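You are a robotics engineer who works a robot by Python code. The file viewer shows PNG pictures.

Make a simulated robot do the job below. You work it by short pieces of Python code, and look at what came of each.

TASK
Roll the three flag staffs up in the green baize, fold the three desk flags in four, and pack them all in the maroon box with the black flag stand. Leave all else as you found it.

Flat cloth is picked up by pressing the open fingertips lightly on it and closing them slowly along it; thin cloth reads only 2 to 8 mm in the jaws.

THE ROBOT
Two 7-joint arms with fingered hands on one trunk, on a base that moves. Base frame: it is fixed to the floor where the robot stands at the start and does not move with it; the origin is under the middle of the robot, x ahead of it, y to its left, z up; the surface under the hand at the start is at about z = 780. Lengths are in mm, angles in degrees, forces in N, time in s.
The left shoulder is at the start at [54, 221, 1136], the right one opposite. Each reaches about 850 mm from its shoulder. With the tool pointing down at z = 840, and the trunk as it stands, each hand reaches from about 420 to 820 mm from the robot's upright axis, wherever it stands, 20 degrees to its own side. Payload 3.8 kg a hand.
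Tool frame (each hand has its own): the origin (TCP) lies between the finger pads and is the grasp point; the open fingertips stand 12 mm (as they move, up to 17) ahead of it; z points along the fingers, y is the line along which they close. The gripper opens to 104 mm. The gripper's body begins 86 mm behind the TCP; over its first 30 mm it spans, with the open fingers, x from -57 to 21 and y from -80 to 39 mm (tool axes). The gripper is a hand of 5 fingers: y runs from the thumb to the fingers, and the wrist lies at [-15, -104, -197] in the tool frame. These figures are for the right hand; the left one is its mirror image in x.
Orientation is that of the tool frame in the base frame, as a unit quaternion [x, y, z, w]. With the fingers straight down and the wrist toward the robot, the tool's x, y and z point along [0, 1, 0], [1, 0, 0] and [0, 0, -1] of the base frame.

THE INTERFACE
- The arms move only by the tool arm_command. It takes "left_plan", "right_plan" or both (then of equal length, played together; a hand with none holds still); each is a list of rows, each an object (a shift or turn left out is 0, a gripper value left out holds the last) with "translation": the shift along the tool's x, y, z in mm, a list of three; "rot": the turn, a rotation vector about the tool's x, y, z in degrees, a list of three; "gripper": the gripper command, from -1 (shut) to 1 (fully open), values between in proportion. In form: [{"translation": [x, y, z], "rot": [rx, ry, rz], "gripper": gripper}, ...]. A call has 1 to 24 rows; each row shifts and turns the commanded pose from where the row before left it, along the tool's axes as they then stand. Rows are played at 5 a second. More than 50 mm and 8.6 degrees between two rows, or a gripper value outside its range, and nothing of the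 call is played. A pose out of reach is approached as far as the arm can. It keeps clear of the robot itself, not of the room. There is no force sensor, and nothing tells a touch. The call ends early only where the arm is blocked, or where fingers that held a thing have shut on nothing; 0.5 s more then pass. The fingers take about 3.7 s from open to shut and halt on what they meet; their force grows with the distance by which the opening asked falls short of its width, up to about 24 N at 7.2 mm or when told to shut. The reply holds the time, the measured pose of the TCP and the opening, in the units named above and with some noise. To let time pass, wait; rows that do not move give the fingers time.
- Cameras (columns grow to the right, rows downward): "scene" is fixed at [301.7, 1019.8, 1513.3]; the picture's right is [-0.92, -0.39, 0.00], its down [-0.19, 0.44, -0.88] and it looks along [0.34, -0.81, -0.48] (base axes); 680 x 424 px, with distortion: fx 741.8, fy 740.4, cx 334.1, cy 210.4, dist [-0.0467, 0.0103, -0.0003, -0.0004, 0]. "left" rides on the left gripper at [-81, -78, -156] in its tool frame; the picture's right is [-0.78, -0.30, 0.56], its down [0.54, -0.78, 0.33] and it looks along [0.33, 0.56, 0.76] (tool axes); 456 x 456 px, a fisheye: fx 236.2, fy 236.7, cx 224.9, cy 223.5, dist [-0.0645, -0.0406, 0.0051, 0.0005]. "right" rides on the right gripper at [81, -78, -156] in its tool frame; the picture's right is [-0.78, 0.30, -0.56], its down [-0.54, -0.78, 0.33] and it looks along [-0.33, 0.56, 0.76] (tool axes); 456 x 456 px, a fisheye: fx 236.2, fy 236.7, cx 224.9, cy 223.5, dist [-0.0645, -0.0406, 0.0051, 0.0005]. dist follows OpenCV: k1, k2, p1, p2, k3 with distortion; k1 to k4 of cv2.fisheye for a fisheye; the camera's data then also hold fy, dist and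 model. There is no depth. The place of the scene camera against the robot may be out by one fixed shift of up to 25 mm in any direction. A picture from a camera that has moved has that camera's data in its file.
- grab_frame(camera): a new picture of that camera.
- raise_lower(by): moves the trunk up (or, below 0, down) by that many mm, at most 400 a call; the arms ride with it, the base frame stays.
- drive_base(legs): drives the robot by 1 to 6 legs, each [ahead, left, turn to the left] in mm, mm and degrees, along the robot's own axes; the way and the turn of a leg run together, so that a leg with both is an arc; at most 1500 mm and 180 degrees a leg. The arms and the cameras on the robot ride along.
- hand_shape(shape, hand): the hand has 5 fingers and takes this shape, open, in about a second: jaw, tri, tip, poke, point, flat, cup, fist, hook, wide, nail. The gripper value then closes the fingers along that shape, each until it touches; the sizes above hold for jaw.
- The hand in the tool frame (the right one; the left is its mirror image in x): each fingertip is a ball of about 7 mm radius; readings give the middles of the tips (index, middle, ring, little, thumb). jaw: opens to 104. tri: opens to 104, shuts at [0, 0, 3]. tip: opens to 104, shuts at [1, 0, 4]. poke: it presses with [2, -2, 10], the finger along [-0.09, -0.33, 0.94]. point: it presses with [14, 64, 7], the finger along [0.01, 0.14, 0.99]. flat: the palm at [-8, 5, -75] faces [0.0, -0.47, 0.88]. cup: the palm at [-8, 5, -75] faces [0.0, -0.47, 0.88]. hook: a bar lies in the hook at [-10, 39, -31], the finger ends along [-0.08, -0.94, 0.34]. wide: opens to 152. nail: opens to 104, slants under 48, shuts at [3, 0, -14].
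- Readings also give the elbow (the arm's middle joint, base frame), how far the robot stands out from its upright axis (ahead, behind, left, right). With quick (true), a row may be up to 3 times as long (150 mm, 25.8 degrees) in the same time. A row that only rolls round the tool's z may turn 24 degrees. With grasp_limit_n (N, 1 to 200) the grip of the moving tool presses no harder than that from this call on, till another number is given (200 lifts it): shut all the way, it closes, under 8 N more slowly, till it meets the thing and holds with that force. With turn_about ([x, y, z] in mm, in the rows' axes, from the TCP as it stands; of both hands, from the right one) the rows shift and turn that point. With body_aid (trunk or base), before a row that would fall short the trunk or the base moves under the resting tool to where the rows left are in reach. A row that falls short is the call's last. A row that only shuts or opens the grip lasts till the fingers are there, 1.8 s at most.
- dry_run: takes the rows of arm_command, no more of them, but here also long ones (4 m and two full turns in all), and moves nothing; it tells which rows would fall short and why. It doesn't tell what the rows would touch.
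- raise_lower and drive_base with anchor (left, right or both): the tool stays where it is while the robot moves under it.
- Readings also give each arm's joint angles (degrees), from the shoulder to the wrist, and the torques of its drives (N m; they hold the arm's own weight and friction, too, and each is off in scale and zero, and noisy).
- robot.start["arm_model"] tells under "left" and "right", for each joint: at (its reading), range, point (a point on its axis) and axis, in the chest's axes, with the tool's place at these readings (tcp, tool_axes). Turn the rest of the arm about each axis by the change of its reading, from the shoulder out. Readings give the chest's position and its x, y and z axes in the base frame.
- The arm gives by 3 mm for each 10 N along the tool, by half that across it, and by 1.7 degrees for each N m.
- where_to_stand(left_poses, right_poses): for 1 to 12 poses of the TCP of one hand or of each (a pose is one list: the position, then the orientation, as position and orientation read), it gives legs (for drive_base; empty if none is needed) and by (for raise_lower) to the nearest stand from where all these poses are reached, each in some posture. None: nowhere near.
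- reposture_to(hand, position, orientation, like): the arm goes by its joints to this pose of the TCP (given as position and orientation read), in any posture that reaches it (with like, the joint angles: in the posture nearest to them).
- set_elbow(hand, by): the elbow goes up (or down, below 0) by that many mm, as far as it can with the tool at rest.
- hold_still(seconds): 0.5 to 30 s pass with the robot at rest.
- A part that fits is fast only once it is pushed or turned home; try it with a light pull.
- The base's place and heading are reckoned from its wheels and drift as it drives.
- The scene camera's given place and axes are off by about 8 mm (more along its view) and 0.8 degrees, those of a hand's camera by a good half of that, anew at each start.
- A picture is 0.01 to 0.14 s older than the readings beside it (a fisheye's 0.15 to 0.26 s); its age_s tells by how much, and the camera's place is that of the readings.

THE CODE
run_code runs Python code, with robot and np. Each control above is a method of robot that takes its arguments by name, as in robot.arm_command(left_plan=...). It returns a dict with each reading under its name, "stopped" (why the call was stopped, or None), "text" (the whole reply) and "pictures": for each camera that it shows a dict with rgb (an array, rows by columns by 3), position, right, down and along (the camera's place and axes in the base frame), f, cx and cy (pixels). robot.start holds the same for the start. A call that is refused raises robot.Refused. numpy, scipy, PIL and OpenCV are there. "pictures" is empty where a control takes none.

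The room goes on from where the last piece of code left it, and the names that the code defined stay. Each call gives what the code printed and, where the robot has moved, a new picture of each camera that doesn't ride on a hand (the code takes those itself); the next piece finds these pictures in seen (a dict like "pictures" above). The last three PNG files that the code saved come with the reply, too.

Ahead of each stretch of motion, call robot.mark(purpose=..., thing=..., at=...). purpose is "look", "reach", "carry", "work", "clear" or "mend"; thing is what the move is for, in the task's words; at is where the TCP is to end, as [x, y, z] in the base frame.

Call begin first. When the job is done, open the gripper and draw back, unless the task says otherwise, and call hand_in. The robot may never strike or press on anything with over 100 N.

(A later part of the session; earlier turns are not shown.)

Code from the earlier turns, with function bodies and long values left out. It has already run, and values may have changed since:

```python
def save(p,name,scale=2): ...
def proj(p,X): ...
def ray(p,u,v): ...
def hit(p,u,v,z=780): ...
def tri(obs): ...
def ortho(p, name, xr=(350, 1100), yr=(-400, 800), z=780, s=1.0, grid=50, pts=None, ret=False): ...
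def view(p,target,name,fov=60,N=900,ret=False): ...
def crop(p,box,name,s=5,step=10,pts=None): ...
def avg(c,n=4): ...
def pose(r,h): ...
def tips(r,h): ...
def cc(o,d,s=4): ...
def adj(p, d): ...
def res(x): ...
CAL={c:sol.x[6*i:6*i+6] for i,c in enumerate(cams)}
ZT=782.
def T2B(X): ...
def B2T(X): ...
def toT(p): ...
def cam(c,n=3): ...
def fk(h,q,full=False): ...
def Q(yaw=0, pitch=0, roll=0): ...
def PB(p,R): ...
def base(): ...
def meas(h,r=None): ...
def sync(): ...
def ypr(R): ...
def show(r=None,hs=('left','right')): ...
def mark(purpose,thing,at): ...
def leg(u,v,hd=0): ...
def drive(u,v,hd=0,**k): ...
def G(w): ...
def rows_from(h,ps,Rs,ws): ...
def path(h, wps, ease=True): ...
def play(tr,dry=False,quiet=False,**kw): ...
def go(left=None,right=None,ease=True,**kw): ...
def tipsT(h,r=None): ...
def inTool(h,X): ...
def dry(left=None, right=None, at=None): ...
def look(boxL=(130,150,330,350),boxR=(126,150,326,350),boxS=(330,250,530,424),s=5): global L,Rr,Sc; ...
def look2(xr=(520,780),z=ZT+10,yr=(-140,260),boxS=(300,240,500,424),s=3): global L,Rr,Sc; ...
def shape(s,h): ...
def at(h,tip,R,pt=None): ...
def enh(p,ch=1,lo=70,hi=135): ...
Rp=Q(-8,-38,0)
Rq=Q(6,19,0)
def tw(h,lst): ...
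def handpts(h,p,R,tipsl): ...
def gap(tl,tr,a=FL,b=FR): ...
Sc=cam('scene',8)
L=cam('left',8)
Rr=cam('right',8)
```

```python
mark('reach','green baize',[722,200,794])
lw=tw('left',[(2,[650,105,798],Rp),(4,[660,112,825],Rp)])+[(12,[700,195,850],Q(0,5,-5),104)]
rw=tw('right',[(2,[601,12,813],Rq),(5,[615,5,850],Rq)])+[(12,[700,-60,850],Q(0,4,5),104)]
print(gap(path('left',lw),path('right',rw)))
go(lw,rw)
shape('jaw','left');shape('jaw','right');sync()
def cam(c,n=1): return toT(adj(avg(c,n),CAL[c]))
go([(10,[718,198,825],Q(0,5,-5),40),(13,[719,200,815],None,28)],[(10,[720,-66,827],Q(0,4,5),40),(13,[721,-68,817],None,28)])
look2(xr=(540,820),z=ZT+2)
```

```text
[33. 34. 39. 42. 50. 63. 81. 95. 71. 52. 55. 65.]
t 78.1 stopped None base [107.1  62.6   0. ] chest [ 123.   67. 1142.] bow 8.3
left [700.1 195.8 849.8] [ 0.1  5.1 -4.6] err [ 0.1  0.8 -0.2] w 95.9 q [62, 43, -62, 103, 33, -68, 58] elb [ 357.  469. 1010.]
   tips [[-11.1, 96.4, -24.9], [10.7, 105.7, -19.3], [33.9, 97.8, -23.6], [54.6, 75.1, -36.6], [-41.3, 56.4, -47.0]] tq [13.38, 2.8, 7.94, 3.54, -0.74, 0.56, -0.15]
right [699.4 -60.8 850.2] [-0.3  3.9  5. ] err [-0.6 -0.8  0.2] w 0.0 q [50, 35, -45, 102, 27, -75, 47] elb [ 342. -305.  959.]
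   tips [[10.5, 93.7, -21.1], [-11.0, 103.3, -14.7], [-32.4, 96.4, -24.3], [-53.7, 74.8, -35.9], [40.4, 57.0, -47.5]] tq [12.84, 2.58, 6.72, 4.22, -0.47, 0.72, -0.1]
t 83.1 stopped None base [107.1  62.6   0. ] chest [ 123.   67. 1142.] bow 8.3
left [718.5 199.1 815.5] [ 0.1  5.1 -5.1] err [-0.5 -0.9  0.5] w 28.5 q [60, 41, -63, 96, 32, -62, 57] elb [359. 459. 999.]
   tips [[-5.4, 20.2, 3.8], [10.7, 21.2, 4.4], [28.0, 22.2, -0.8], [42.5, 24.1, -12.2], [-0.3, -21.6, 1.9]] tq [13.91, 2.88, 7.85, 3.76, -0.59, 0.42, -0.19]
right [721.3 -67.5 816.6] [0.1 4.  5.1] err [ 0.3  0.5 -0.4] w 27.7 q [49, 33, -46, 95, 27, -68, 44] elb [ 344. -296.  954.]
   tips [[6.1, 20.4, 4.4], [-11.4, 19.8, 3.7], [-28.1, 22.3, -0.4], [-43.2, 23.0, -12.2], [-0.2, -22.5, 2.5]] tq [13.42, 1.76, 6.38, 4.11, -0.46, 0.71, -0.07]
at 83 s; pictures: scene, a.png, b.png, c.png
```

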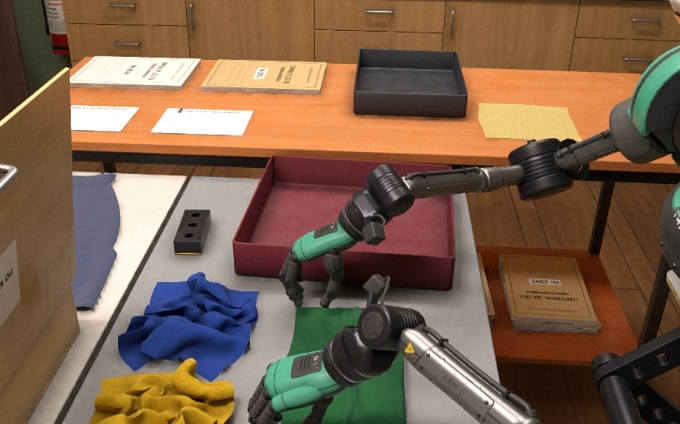

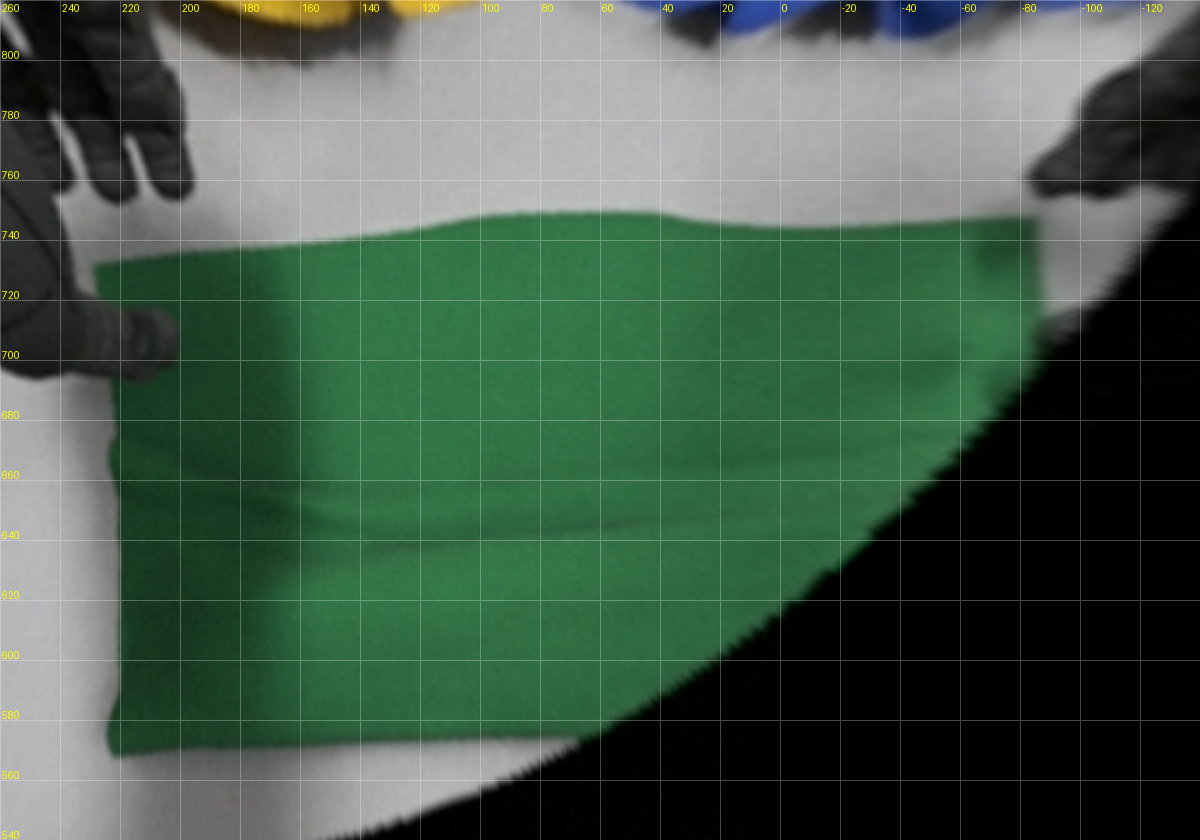

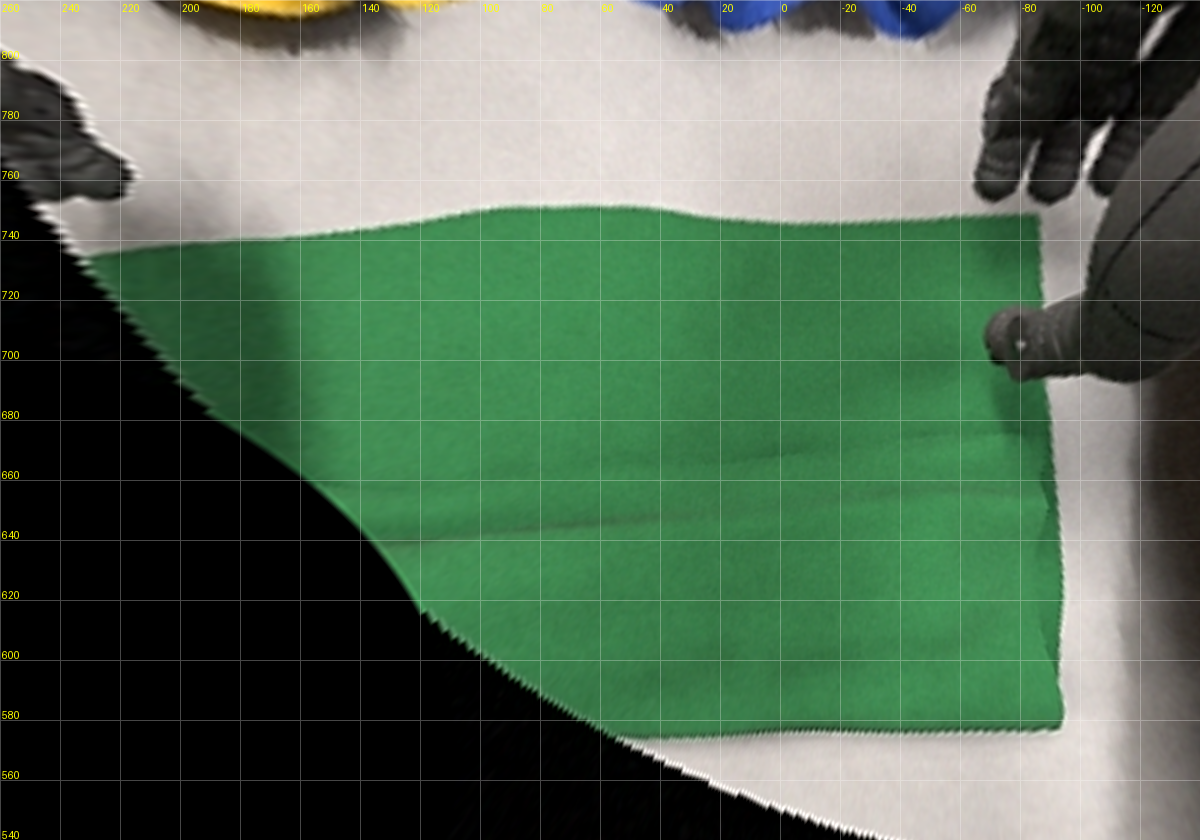

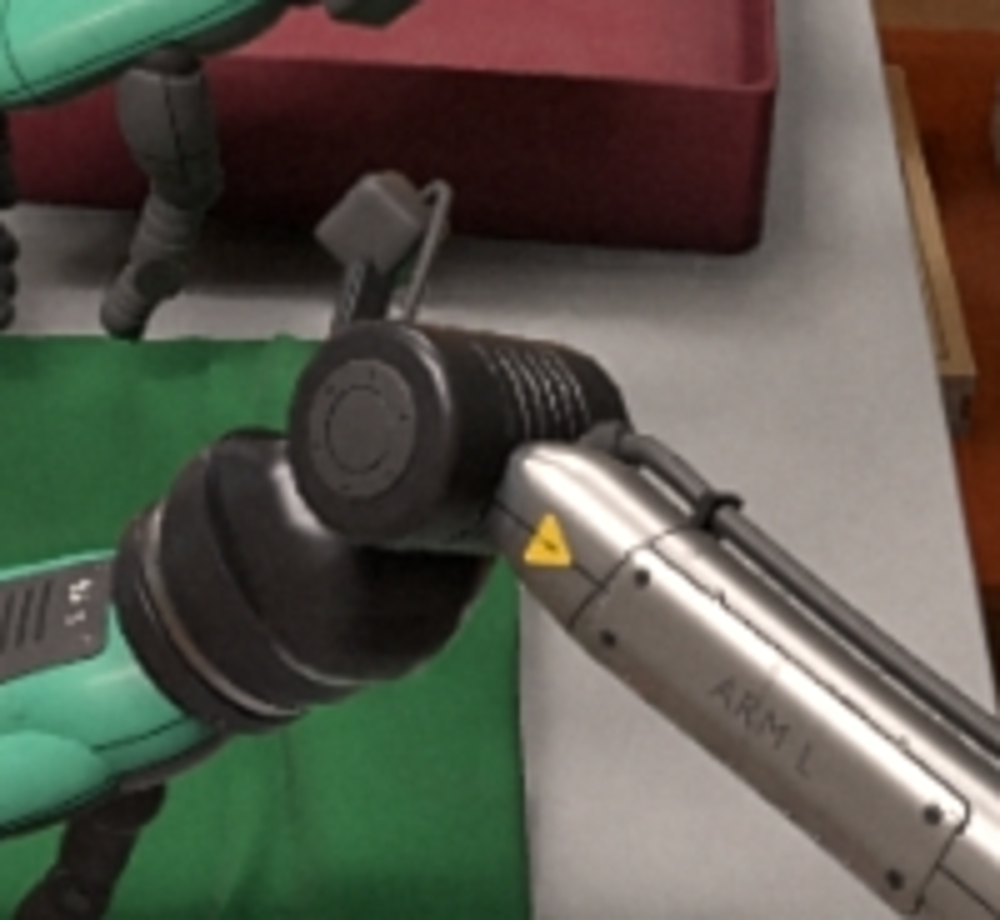

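```python
go([(3,[710,203,802],Q(0,5.5,-5),28),(6,[710,203,790],None,28)],[(3,[721,-66,804],Q(0,3.5,5),28),(6,[721.5,-66,792],None,28)])
look(boxS=(230,250,430,424))
```

```text
t 84.8 stopped None base [107.1  62.6   0. ] chest [ 120.   67. 1142.] bow 8.2
left [708.5 202.  795.2] [-0.   5.4 -5.3] err [-1.5 -1.   5.2] w 28.9 q [58, 42, -63, 97, 29, -60, 58] elb [350. 462. 991.]
   tips [[-6.5, 21.1, 3.8], [10.7, 21.2, 4.4], [28.0, 22.2, -0.8], [42.5, 24.1, -12.2], [0.1, -21.2, 2.8]] tq [10.21, 3.06, 5.03, 2.05, -0.18, -0.12, -0.34]
right [721.3 -65.4 798.8] [0.2 3.3 5.2] err [-0.2  0.6  6.8] w 27.9 q [48, 32, -46, 92, 26, -66, 44] elb [ 343. -291.  949.]
   tips [[6.1, 20.4, 4.4], [-10.6, 21.6, 3.8], [-28.1, 22.3, -0.4], [-43.2, 23.0, -12.2], [-0.2, -22.5, 2.5]] tq [8.53, 2.91, 2.72, 0.94, -0.05, -0.07, -0.24]
at 85 s; pictures: scene, a.png, b.png, c.png
```

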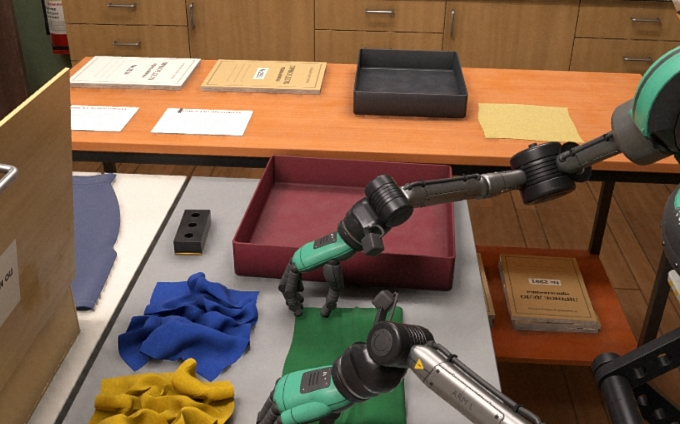

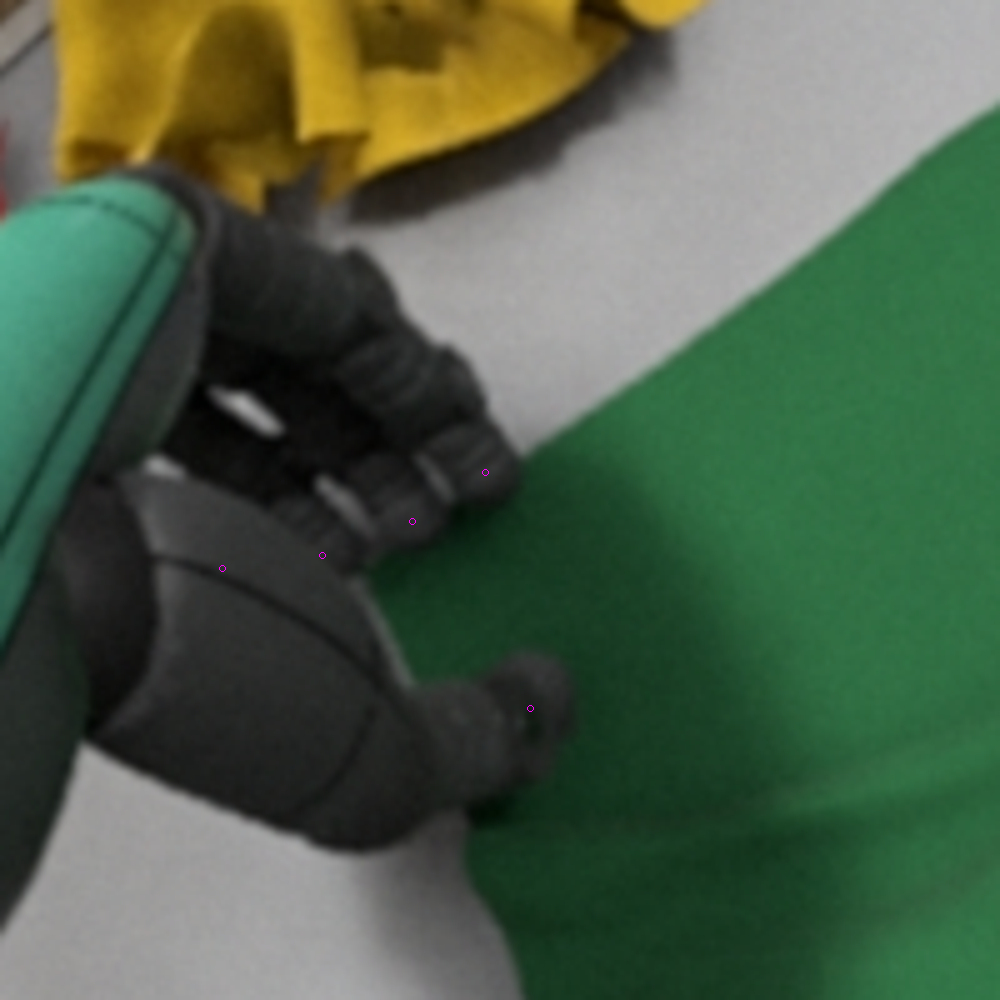

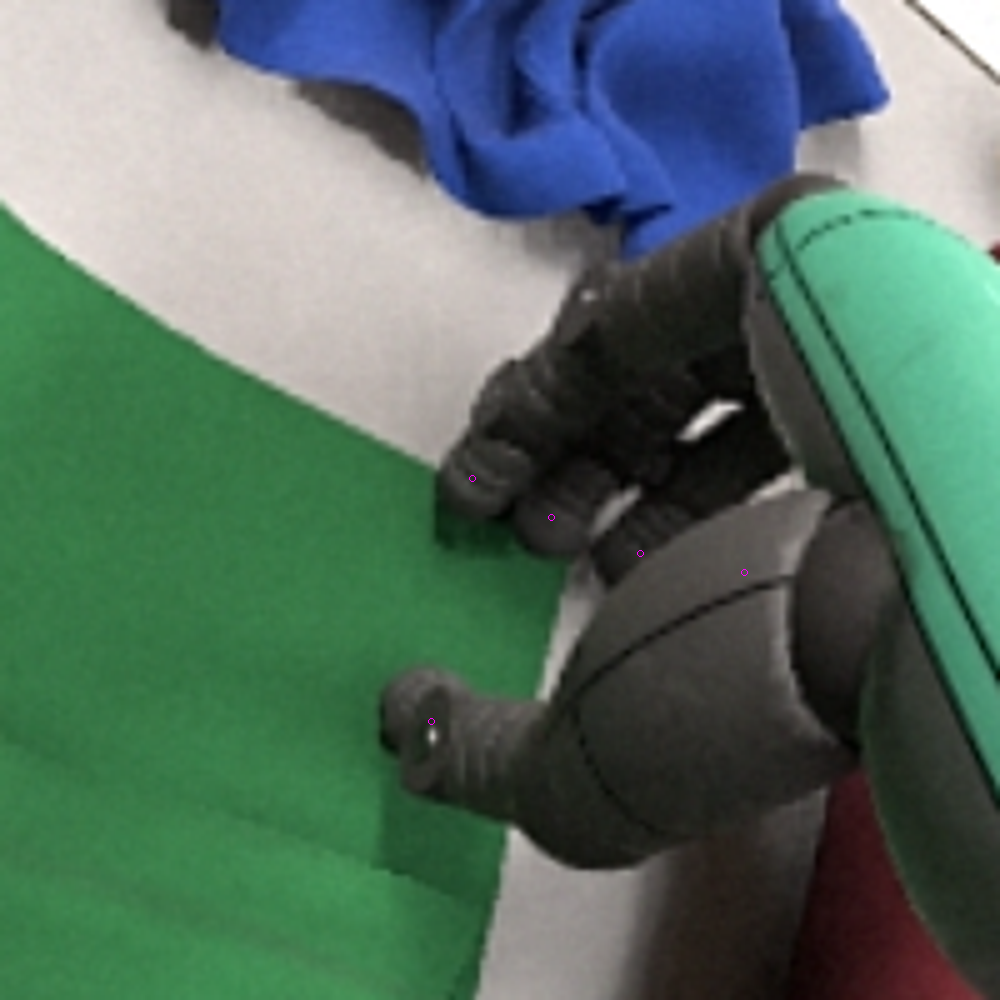

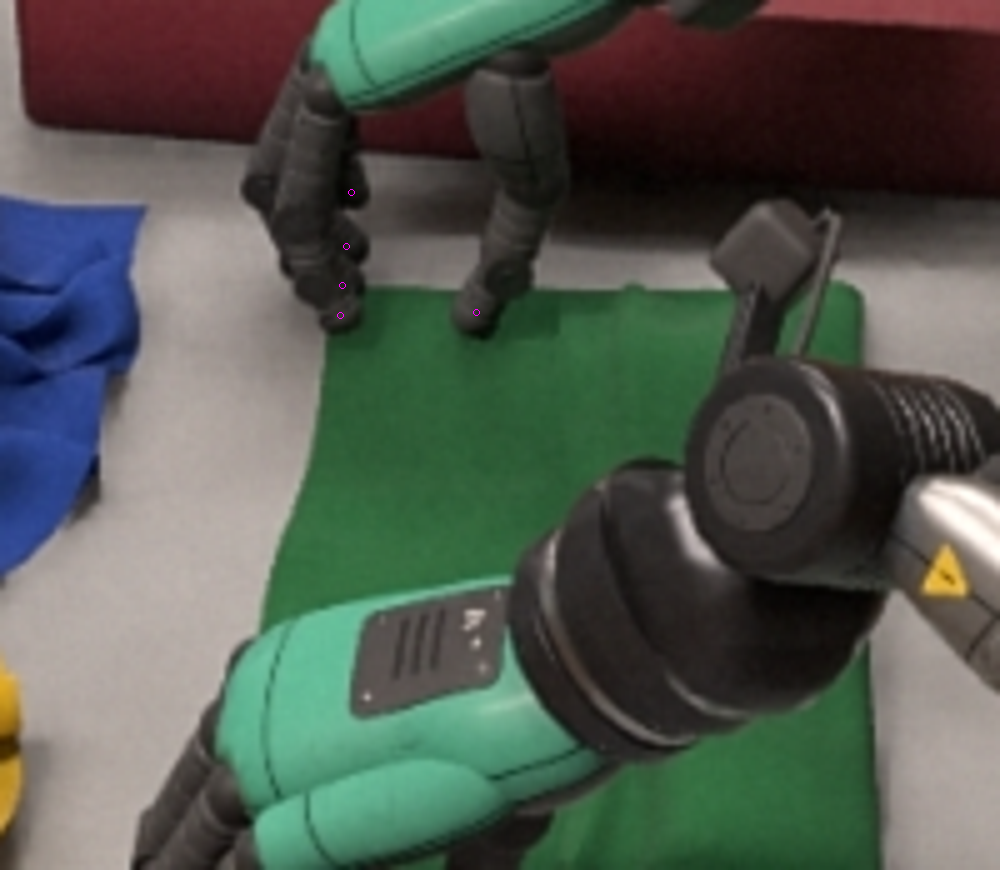

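```python
mark('work','green baize',[702,203,791])
go([(7,[702,203,790.5],None,0),(10,None,None,0)],[(7,[713,-66,793.5],None,0),(10,None,None,0)],ease=False)
look(boxS=(230,250,430,424))
```

```text
t 87.4 stopped None base [107.2  62.6   0. ] chest [ 122.   67. 1142.] bow 8.3
left [702.3 202.1 794.9] [-0.1  5.5 -5.2] err [ 0.3 -0.9  4.4] w 0.0 q [57, 43, -63, 99, 28, -60, 59] elb [345. 466. 990.]
   tips [[-7.3, 4.8, 4.4], [10.8, 1.8, 4.6], [28.2, -1.8, -0.4], [43.0, 2.5, -12.0], [-0.4, -4.4, 3.7]] tq [9.81, 3.44, 5.38, 2.71, -0.18, -0.14, -0.26]
right [713.6 -65.3 796.4] [0.1 3.7 5.1] err [0.6 0.7 2.9] w 6.5 q [47, 33, -46, 95, 25, -66, 45] elb [ 337. -295.  946.]
   tips [[6.0, 6.8, 3.0], [-11.6, 7.7, 2.2], [-28.1, 5.8, -0.8], [-43.5, 7.2, -12.3], [0.0, -0.4, 0.4]] tq [10.93, 2.52, 4.48, 2.99, -0.02, -0.01, -0.14]
at 88 s; pictures: scene, a.png, b.png, c.png
```

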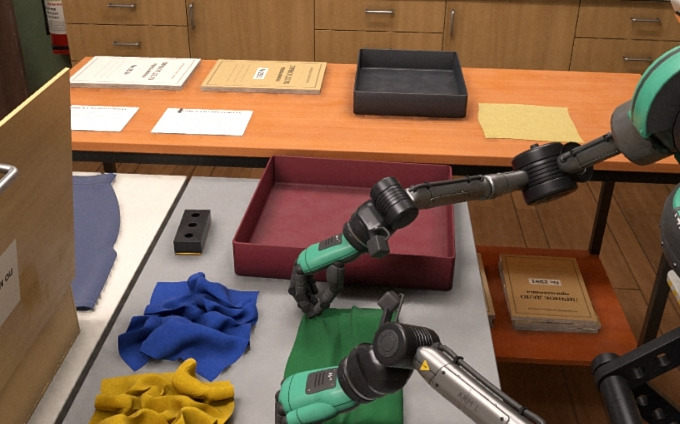

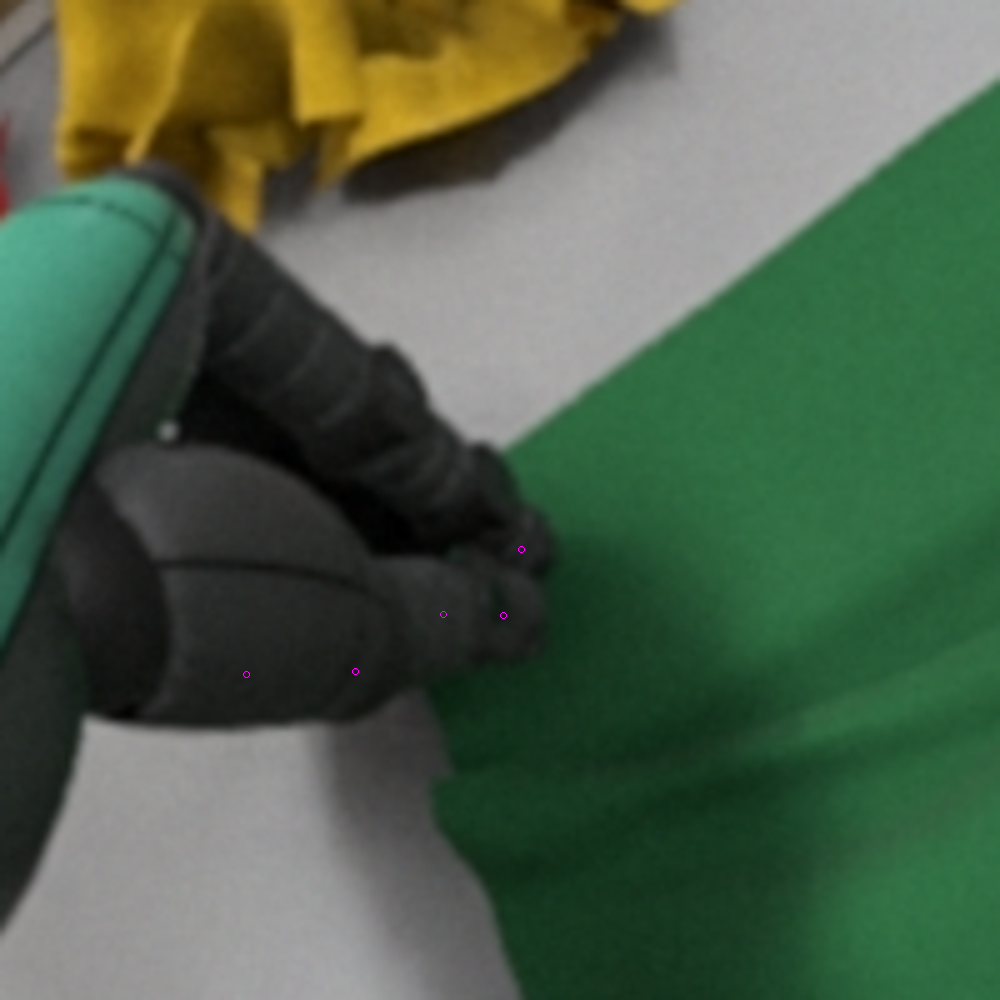

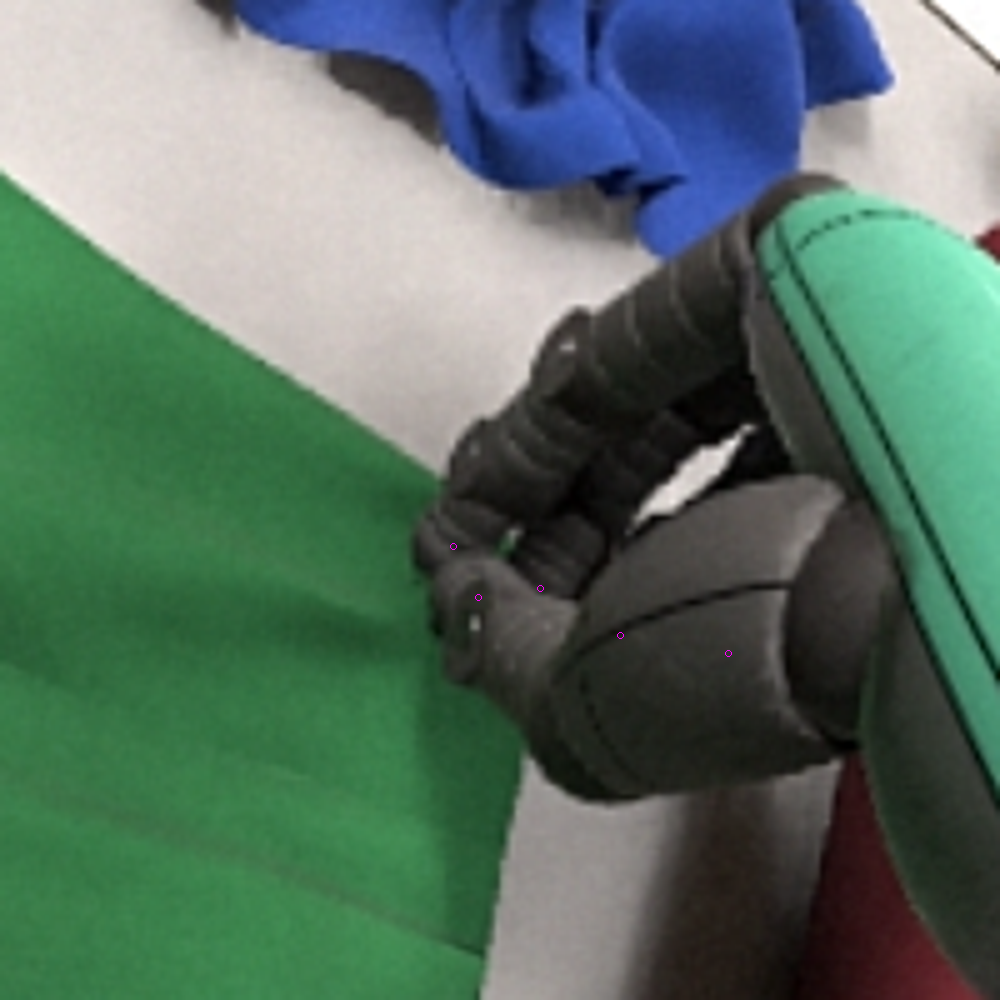

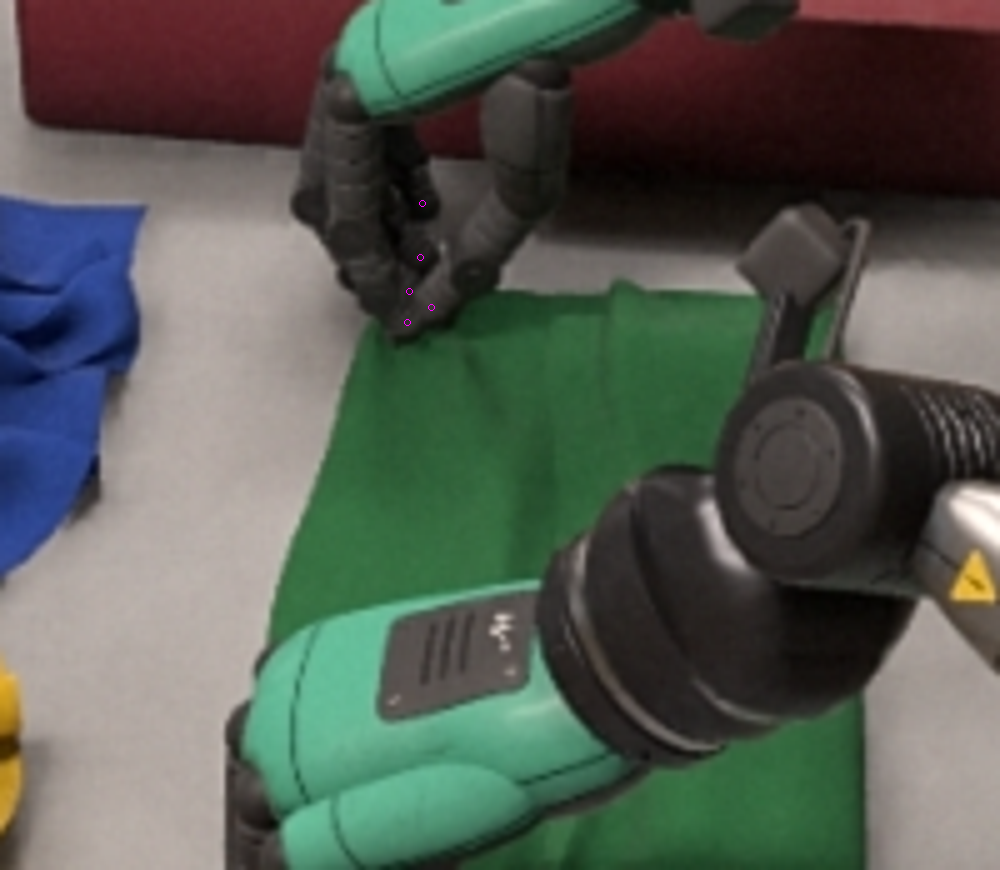

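```python
mark('mend','green baize',[700,203,791])
go([(1,[702,203,799],None,5),(5,[708,203,802],Q(0,3,-4),28),(6,[708,203,797],None,28),(8,[708,203,789.5],None,28)])
go([(7,[698,203,789.5],None,0),(10,None,None,0)],ease=False)
look(boxS=(230,250,430,424))
```

```text
t 89.9 stopped None base [107.1  62.6   0. ] chest [ 122.   67. 1143.] bow 8.2
left [707.6 202.  794.6] [ 0.   3.1 -4.3] err [-0.4 -1.   5.1] w 28.6 q [59, 41, -64, 96, 32, -62, 57] elb [355. 458. 995.]
   tips [[-6.5, 20.9, 3.5], [11.2, 21.2, 4.1], [27.7, 20.5, 0.4], [43.1, 23.0, -11.6], [1.1, -22.5, 2.7]] tq [10.71, 1.97, 5.22, 2.07, -0.23, 0.07, -0.32]
t 92.4 stopped None base [107.1  62.6   0. ] chest [ 122.   67. 1143.] bow 8.2
left [698.3 201.7 792.1] [ 0.   3.2 -4.2] err [ 0.3 -1.3  2.6] w 7.7 q [58, 42, -64, 98, 30, -63, 58] elb [350. 463. 994.]
   tips [[-5.8, 8.5, 3.2], [11.3, 6.8, 1.9], [28.6, 6.4, 0.8], [42.9, 8.1, -11.9], [-1.2, -0.9, -0.4]] tq [11.37, 2.96, 6.09, 2.82, -0.35, 0.03, -0.25]
at 92 s; pictures: scene, a.png, b.png, c.png
```

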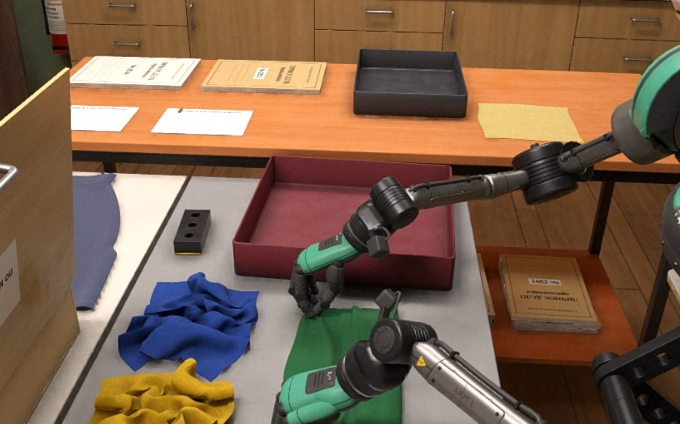

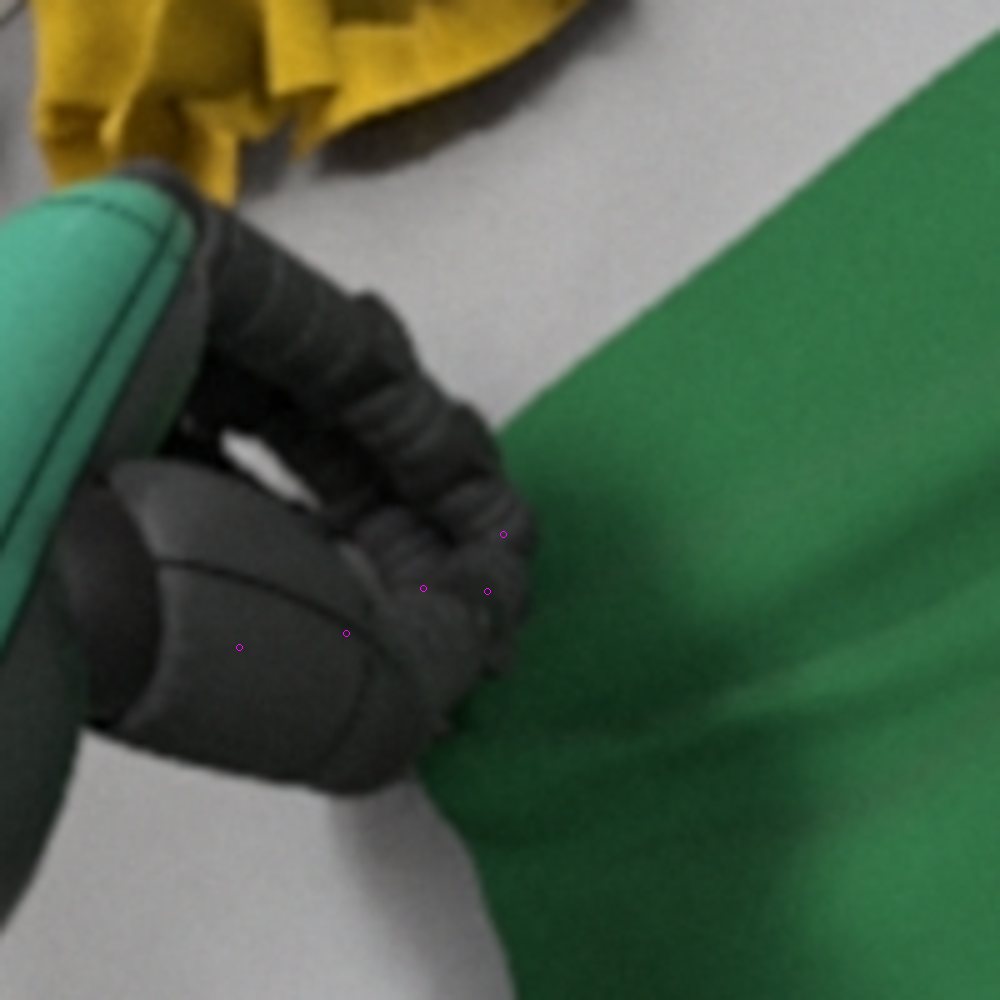

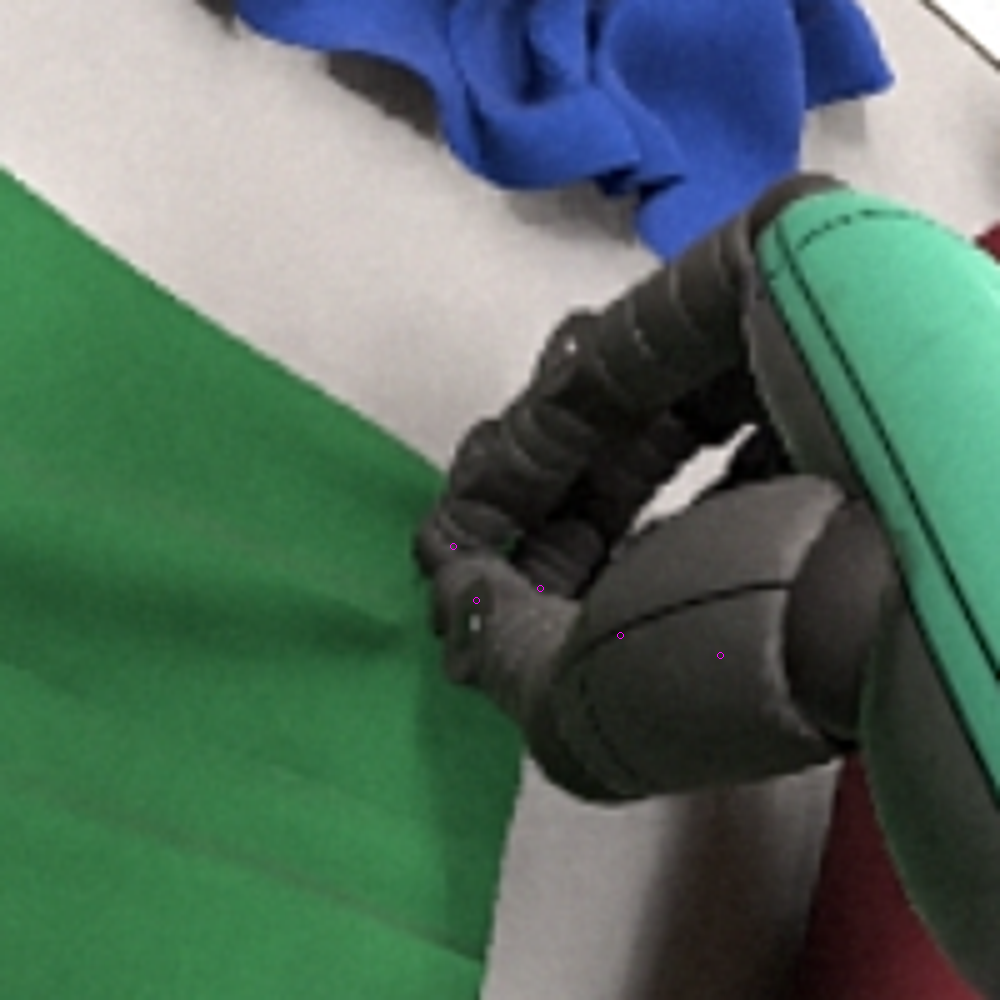

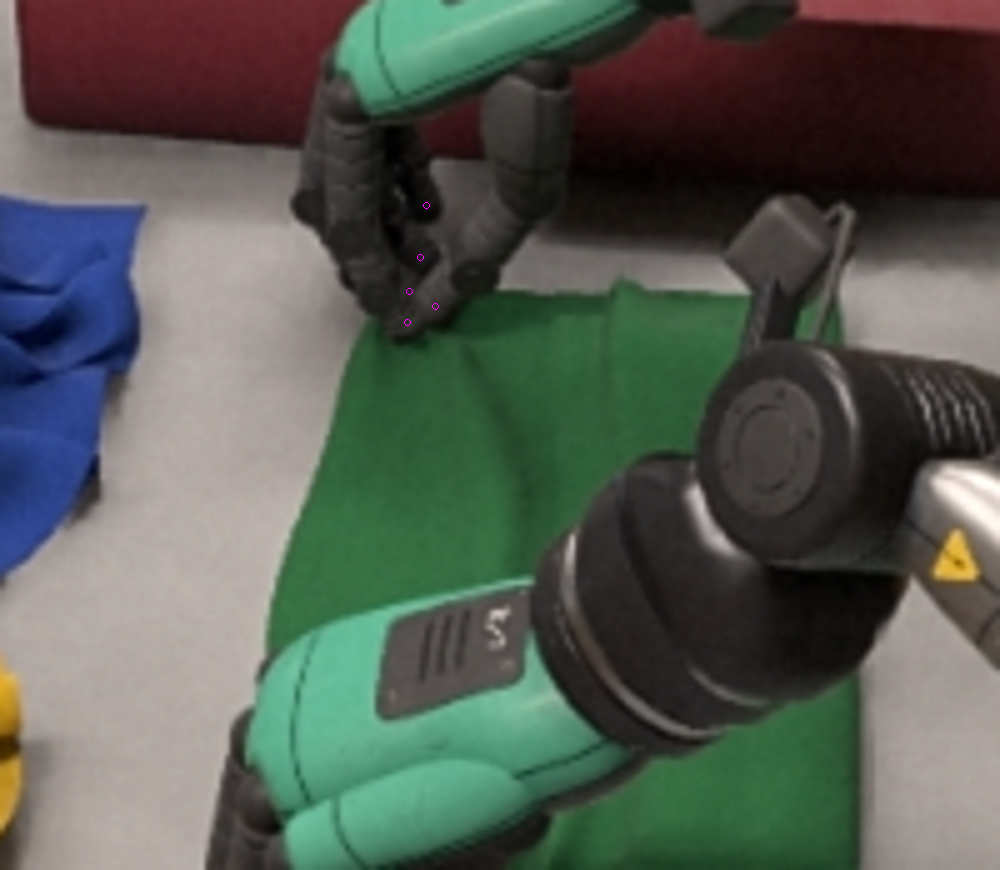

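```python
mark('work','green baize',[670,205,862])
go([(3,[695,204,808],None,0),(7,[686,205,827],Q(0,8,-5),0)],[(3,[709,-67,811],None,0),(7,[699,-68,831],Q(0,8,5),0)])
look((150,60,456,366),(0,60,306,366),(230,230,450,424))
```

```text
STOPPED time_s: 93.9
left_position: [584.7, 418.2, 820.6]
left_orientation: [0.58, 0.812, 0.015, 0.064]
left_width: 0.0
left_shape: jaw
left_fingertips: [[-6.3, 5.0, 4.8], [11.4, 1.7, 4.5], [28.6, 2.2, -0.3], [43.1, 4.2, -12.0], [0.2, -4.7, 2.9]]
left_joint angles: [57.9, 45.4, -62.3, 104.6, 29.8, -64.5, 59.9]
left_joint torques: [12.79, 3.38, 8.23, 3.69, -0.67, 0.48, -0.19]
left_elbow: [167.1, 562.0, 999.8]
right_position: [686.8, 165.7, 823.8]
right_orientation: [0.577, 0.814, 0.066, -0.007]
right_width: 6.2
right_shape: jaw
right_fingertips: [[6.0, 6.8, 3.0], [-11.6, 7.7, 2.2], [-28.1, 5.8, -0.8], 
t 93.9 stopped stopped in row 6 (left hand): the held thing left the tool; the commanded pose is now the measured one base [107.1  62.6   0. ] chest [ 123.   67. 1142.] bow 8.3
left [689.4 203.9 820.6] [ 0.1  5.7 -5. ] err [ 3.4 -1.1 -6.4] w 0.0 q [58, 45, -62, 105, 30, -64, 60] elb [ 342.  476. 1000.]
   tips [[-6.3, 5.0, 4.8], [11.4, 1.7, 4.5], [28.6, 2.2, -0.3], [43.1, 4.2, -12.0], [0.2, -4.7, 2.9]] tq [12.79, 3.38, 8.23, 3.69, -0.67, 0.48, -0.19]
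right [703.2 -68.2 823.8] [-0.   5.7  5. ] err [ 4.2 -0.2 -7.2] w 6.2 q [47, 36, -46, 101, 25, -69, 48] elb [ 331. -309.  953.]
   tips [[6.0, 6.8, 3.0], [-11.6, 7.7, 2.2], [-28.1, 5.8, -0.8], [-41.7, 5.8, -12.4], [0.7, -1.6, -0.9]] tq [12.67, 1.97, 6.55, 3.82, -0.41, 0.74, -0.13]
at 94 s; pictures: scene, a.png, b.png, c.png
```

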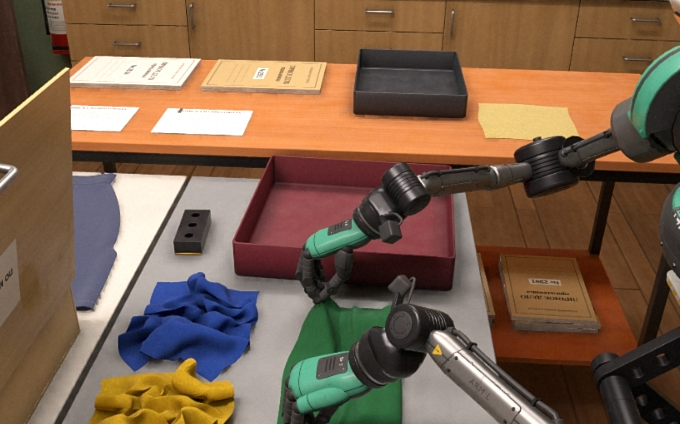

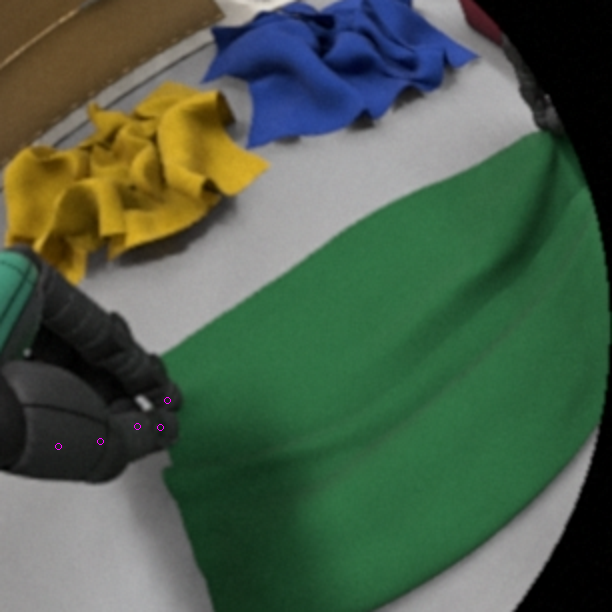

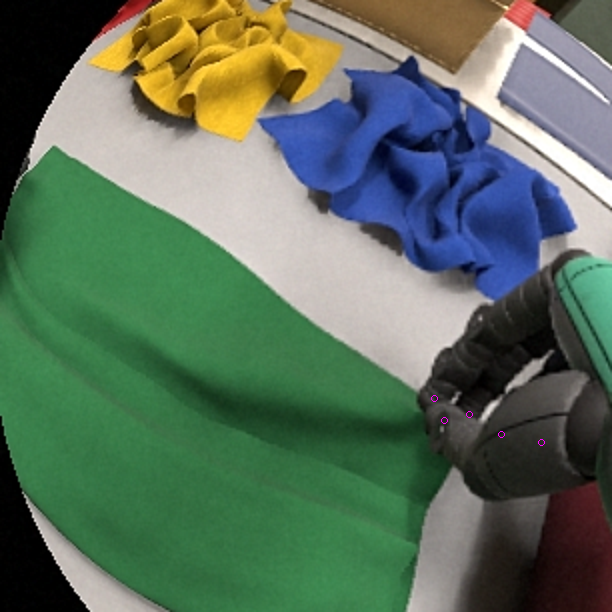

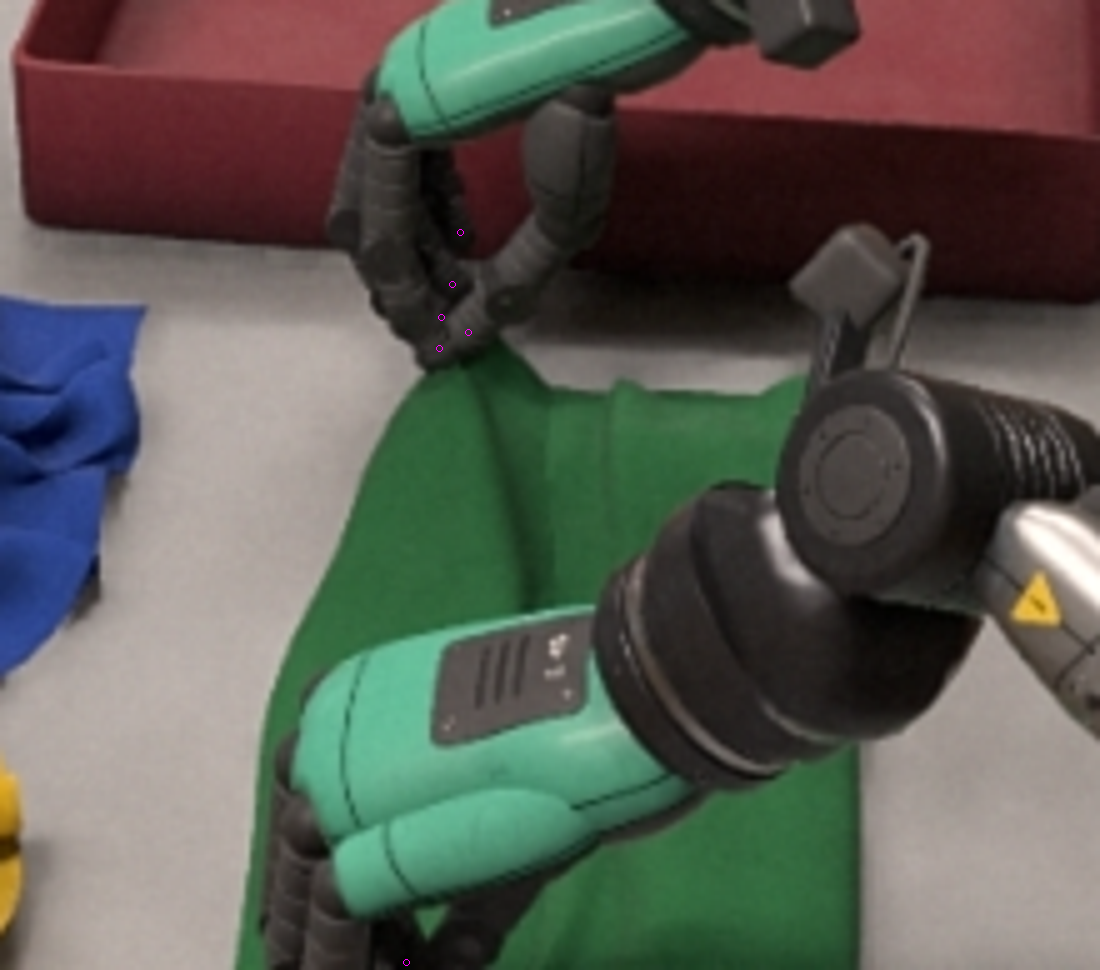

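```python
mark('mend','green baize',[705,203,790])
go([(6,[704,203,806],Q(0,1.5,-2),32)])
look(boxS=(230,250,430,424))
ortho(L,'b.png',xr=(620,780),yr=(100,260),z=ZT+1,s=5,grid=10)
```

```text
t 96.3 stopped None base [107.1  62.6   0. ] chest [ 123.   67. 1142.] bow 8.3
left [704. 203. 806.] [-0.2  1.6 -2. ] err [-0.  0.  0.] w 30.9 q [61, 40, -64, 97, 33, -67, 55] elb [359. 457. 998.]
   tips [[-6.2, 23.2, 4.0], [10.7, 23.1, 4.2], [27.4, 24.2, -0.1], [42.7, 25.7, -11.4], [-0.3, -23.9, 3.5]] tq [13.64, 2.87, 7.82, 3.79, -0.58, 0.43, -0.18]
at 96 s; pictures: scene, a.png, c.png, b.png
```

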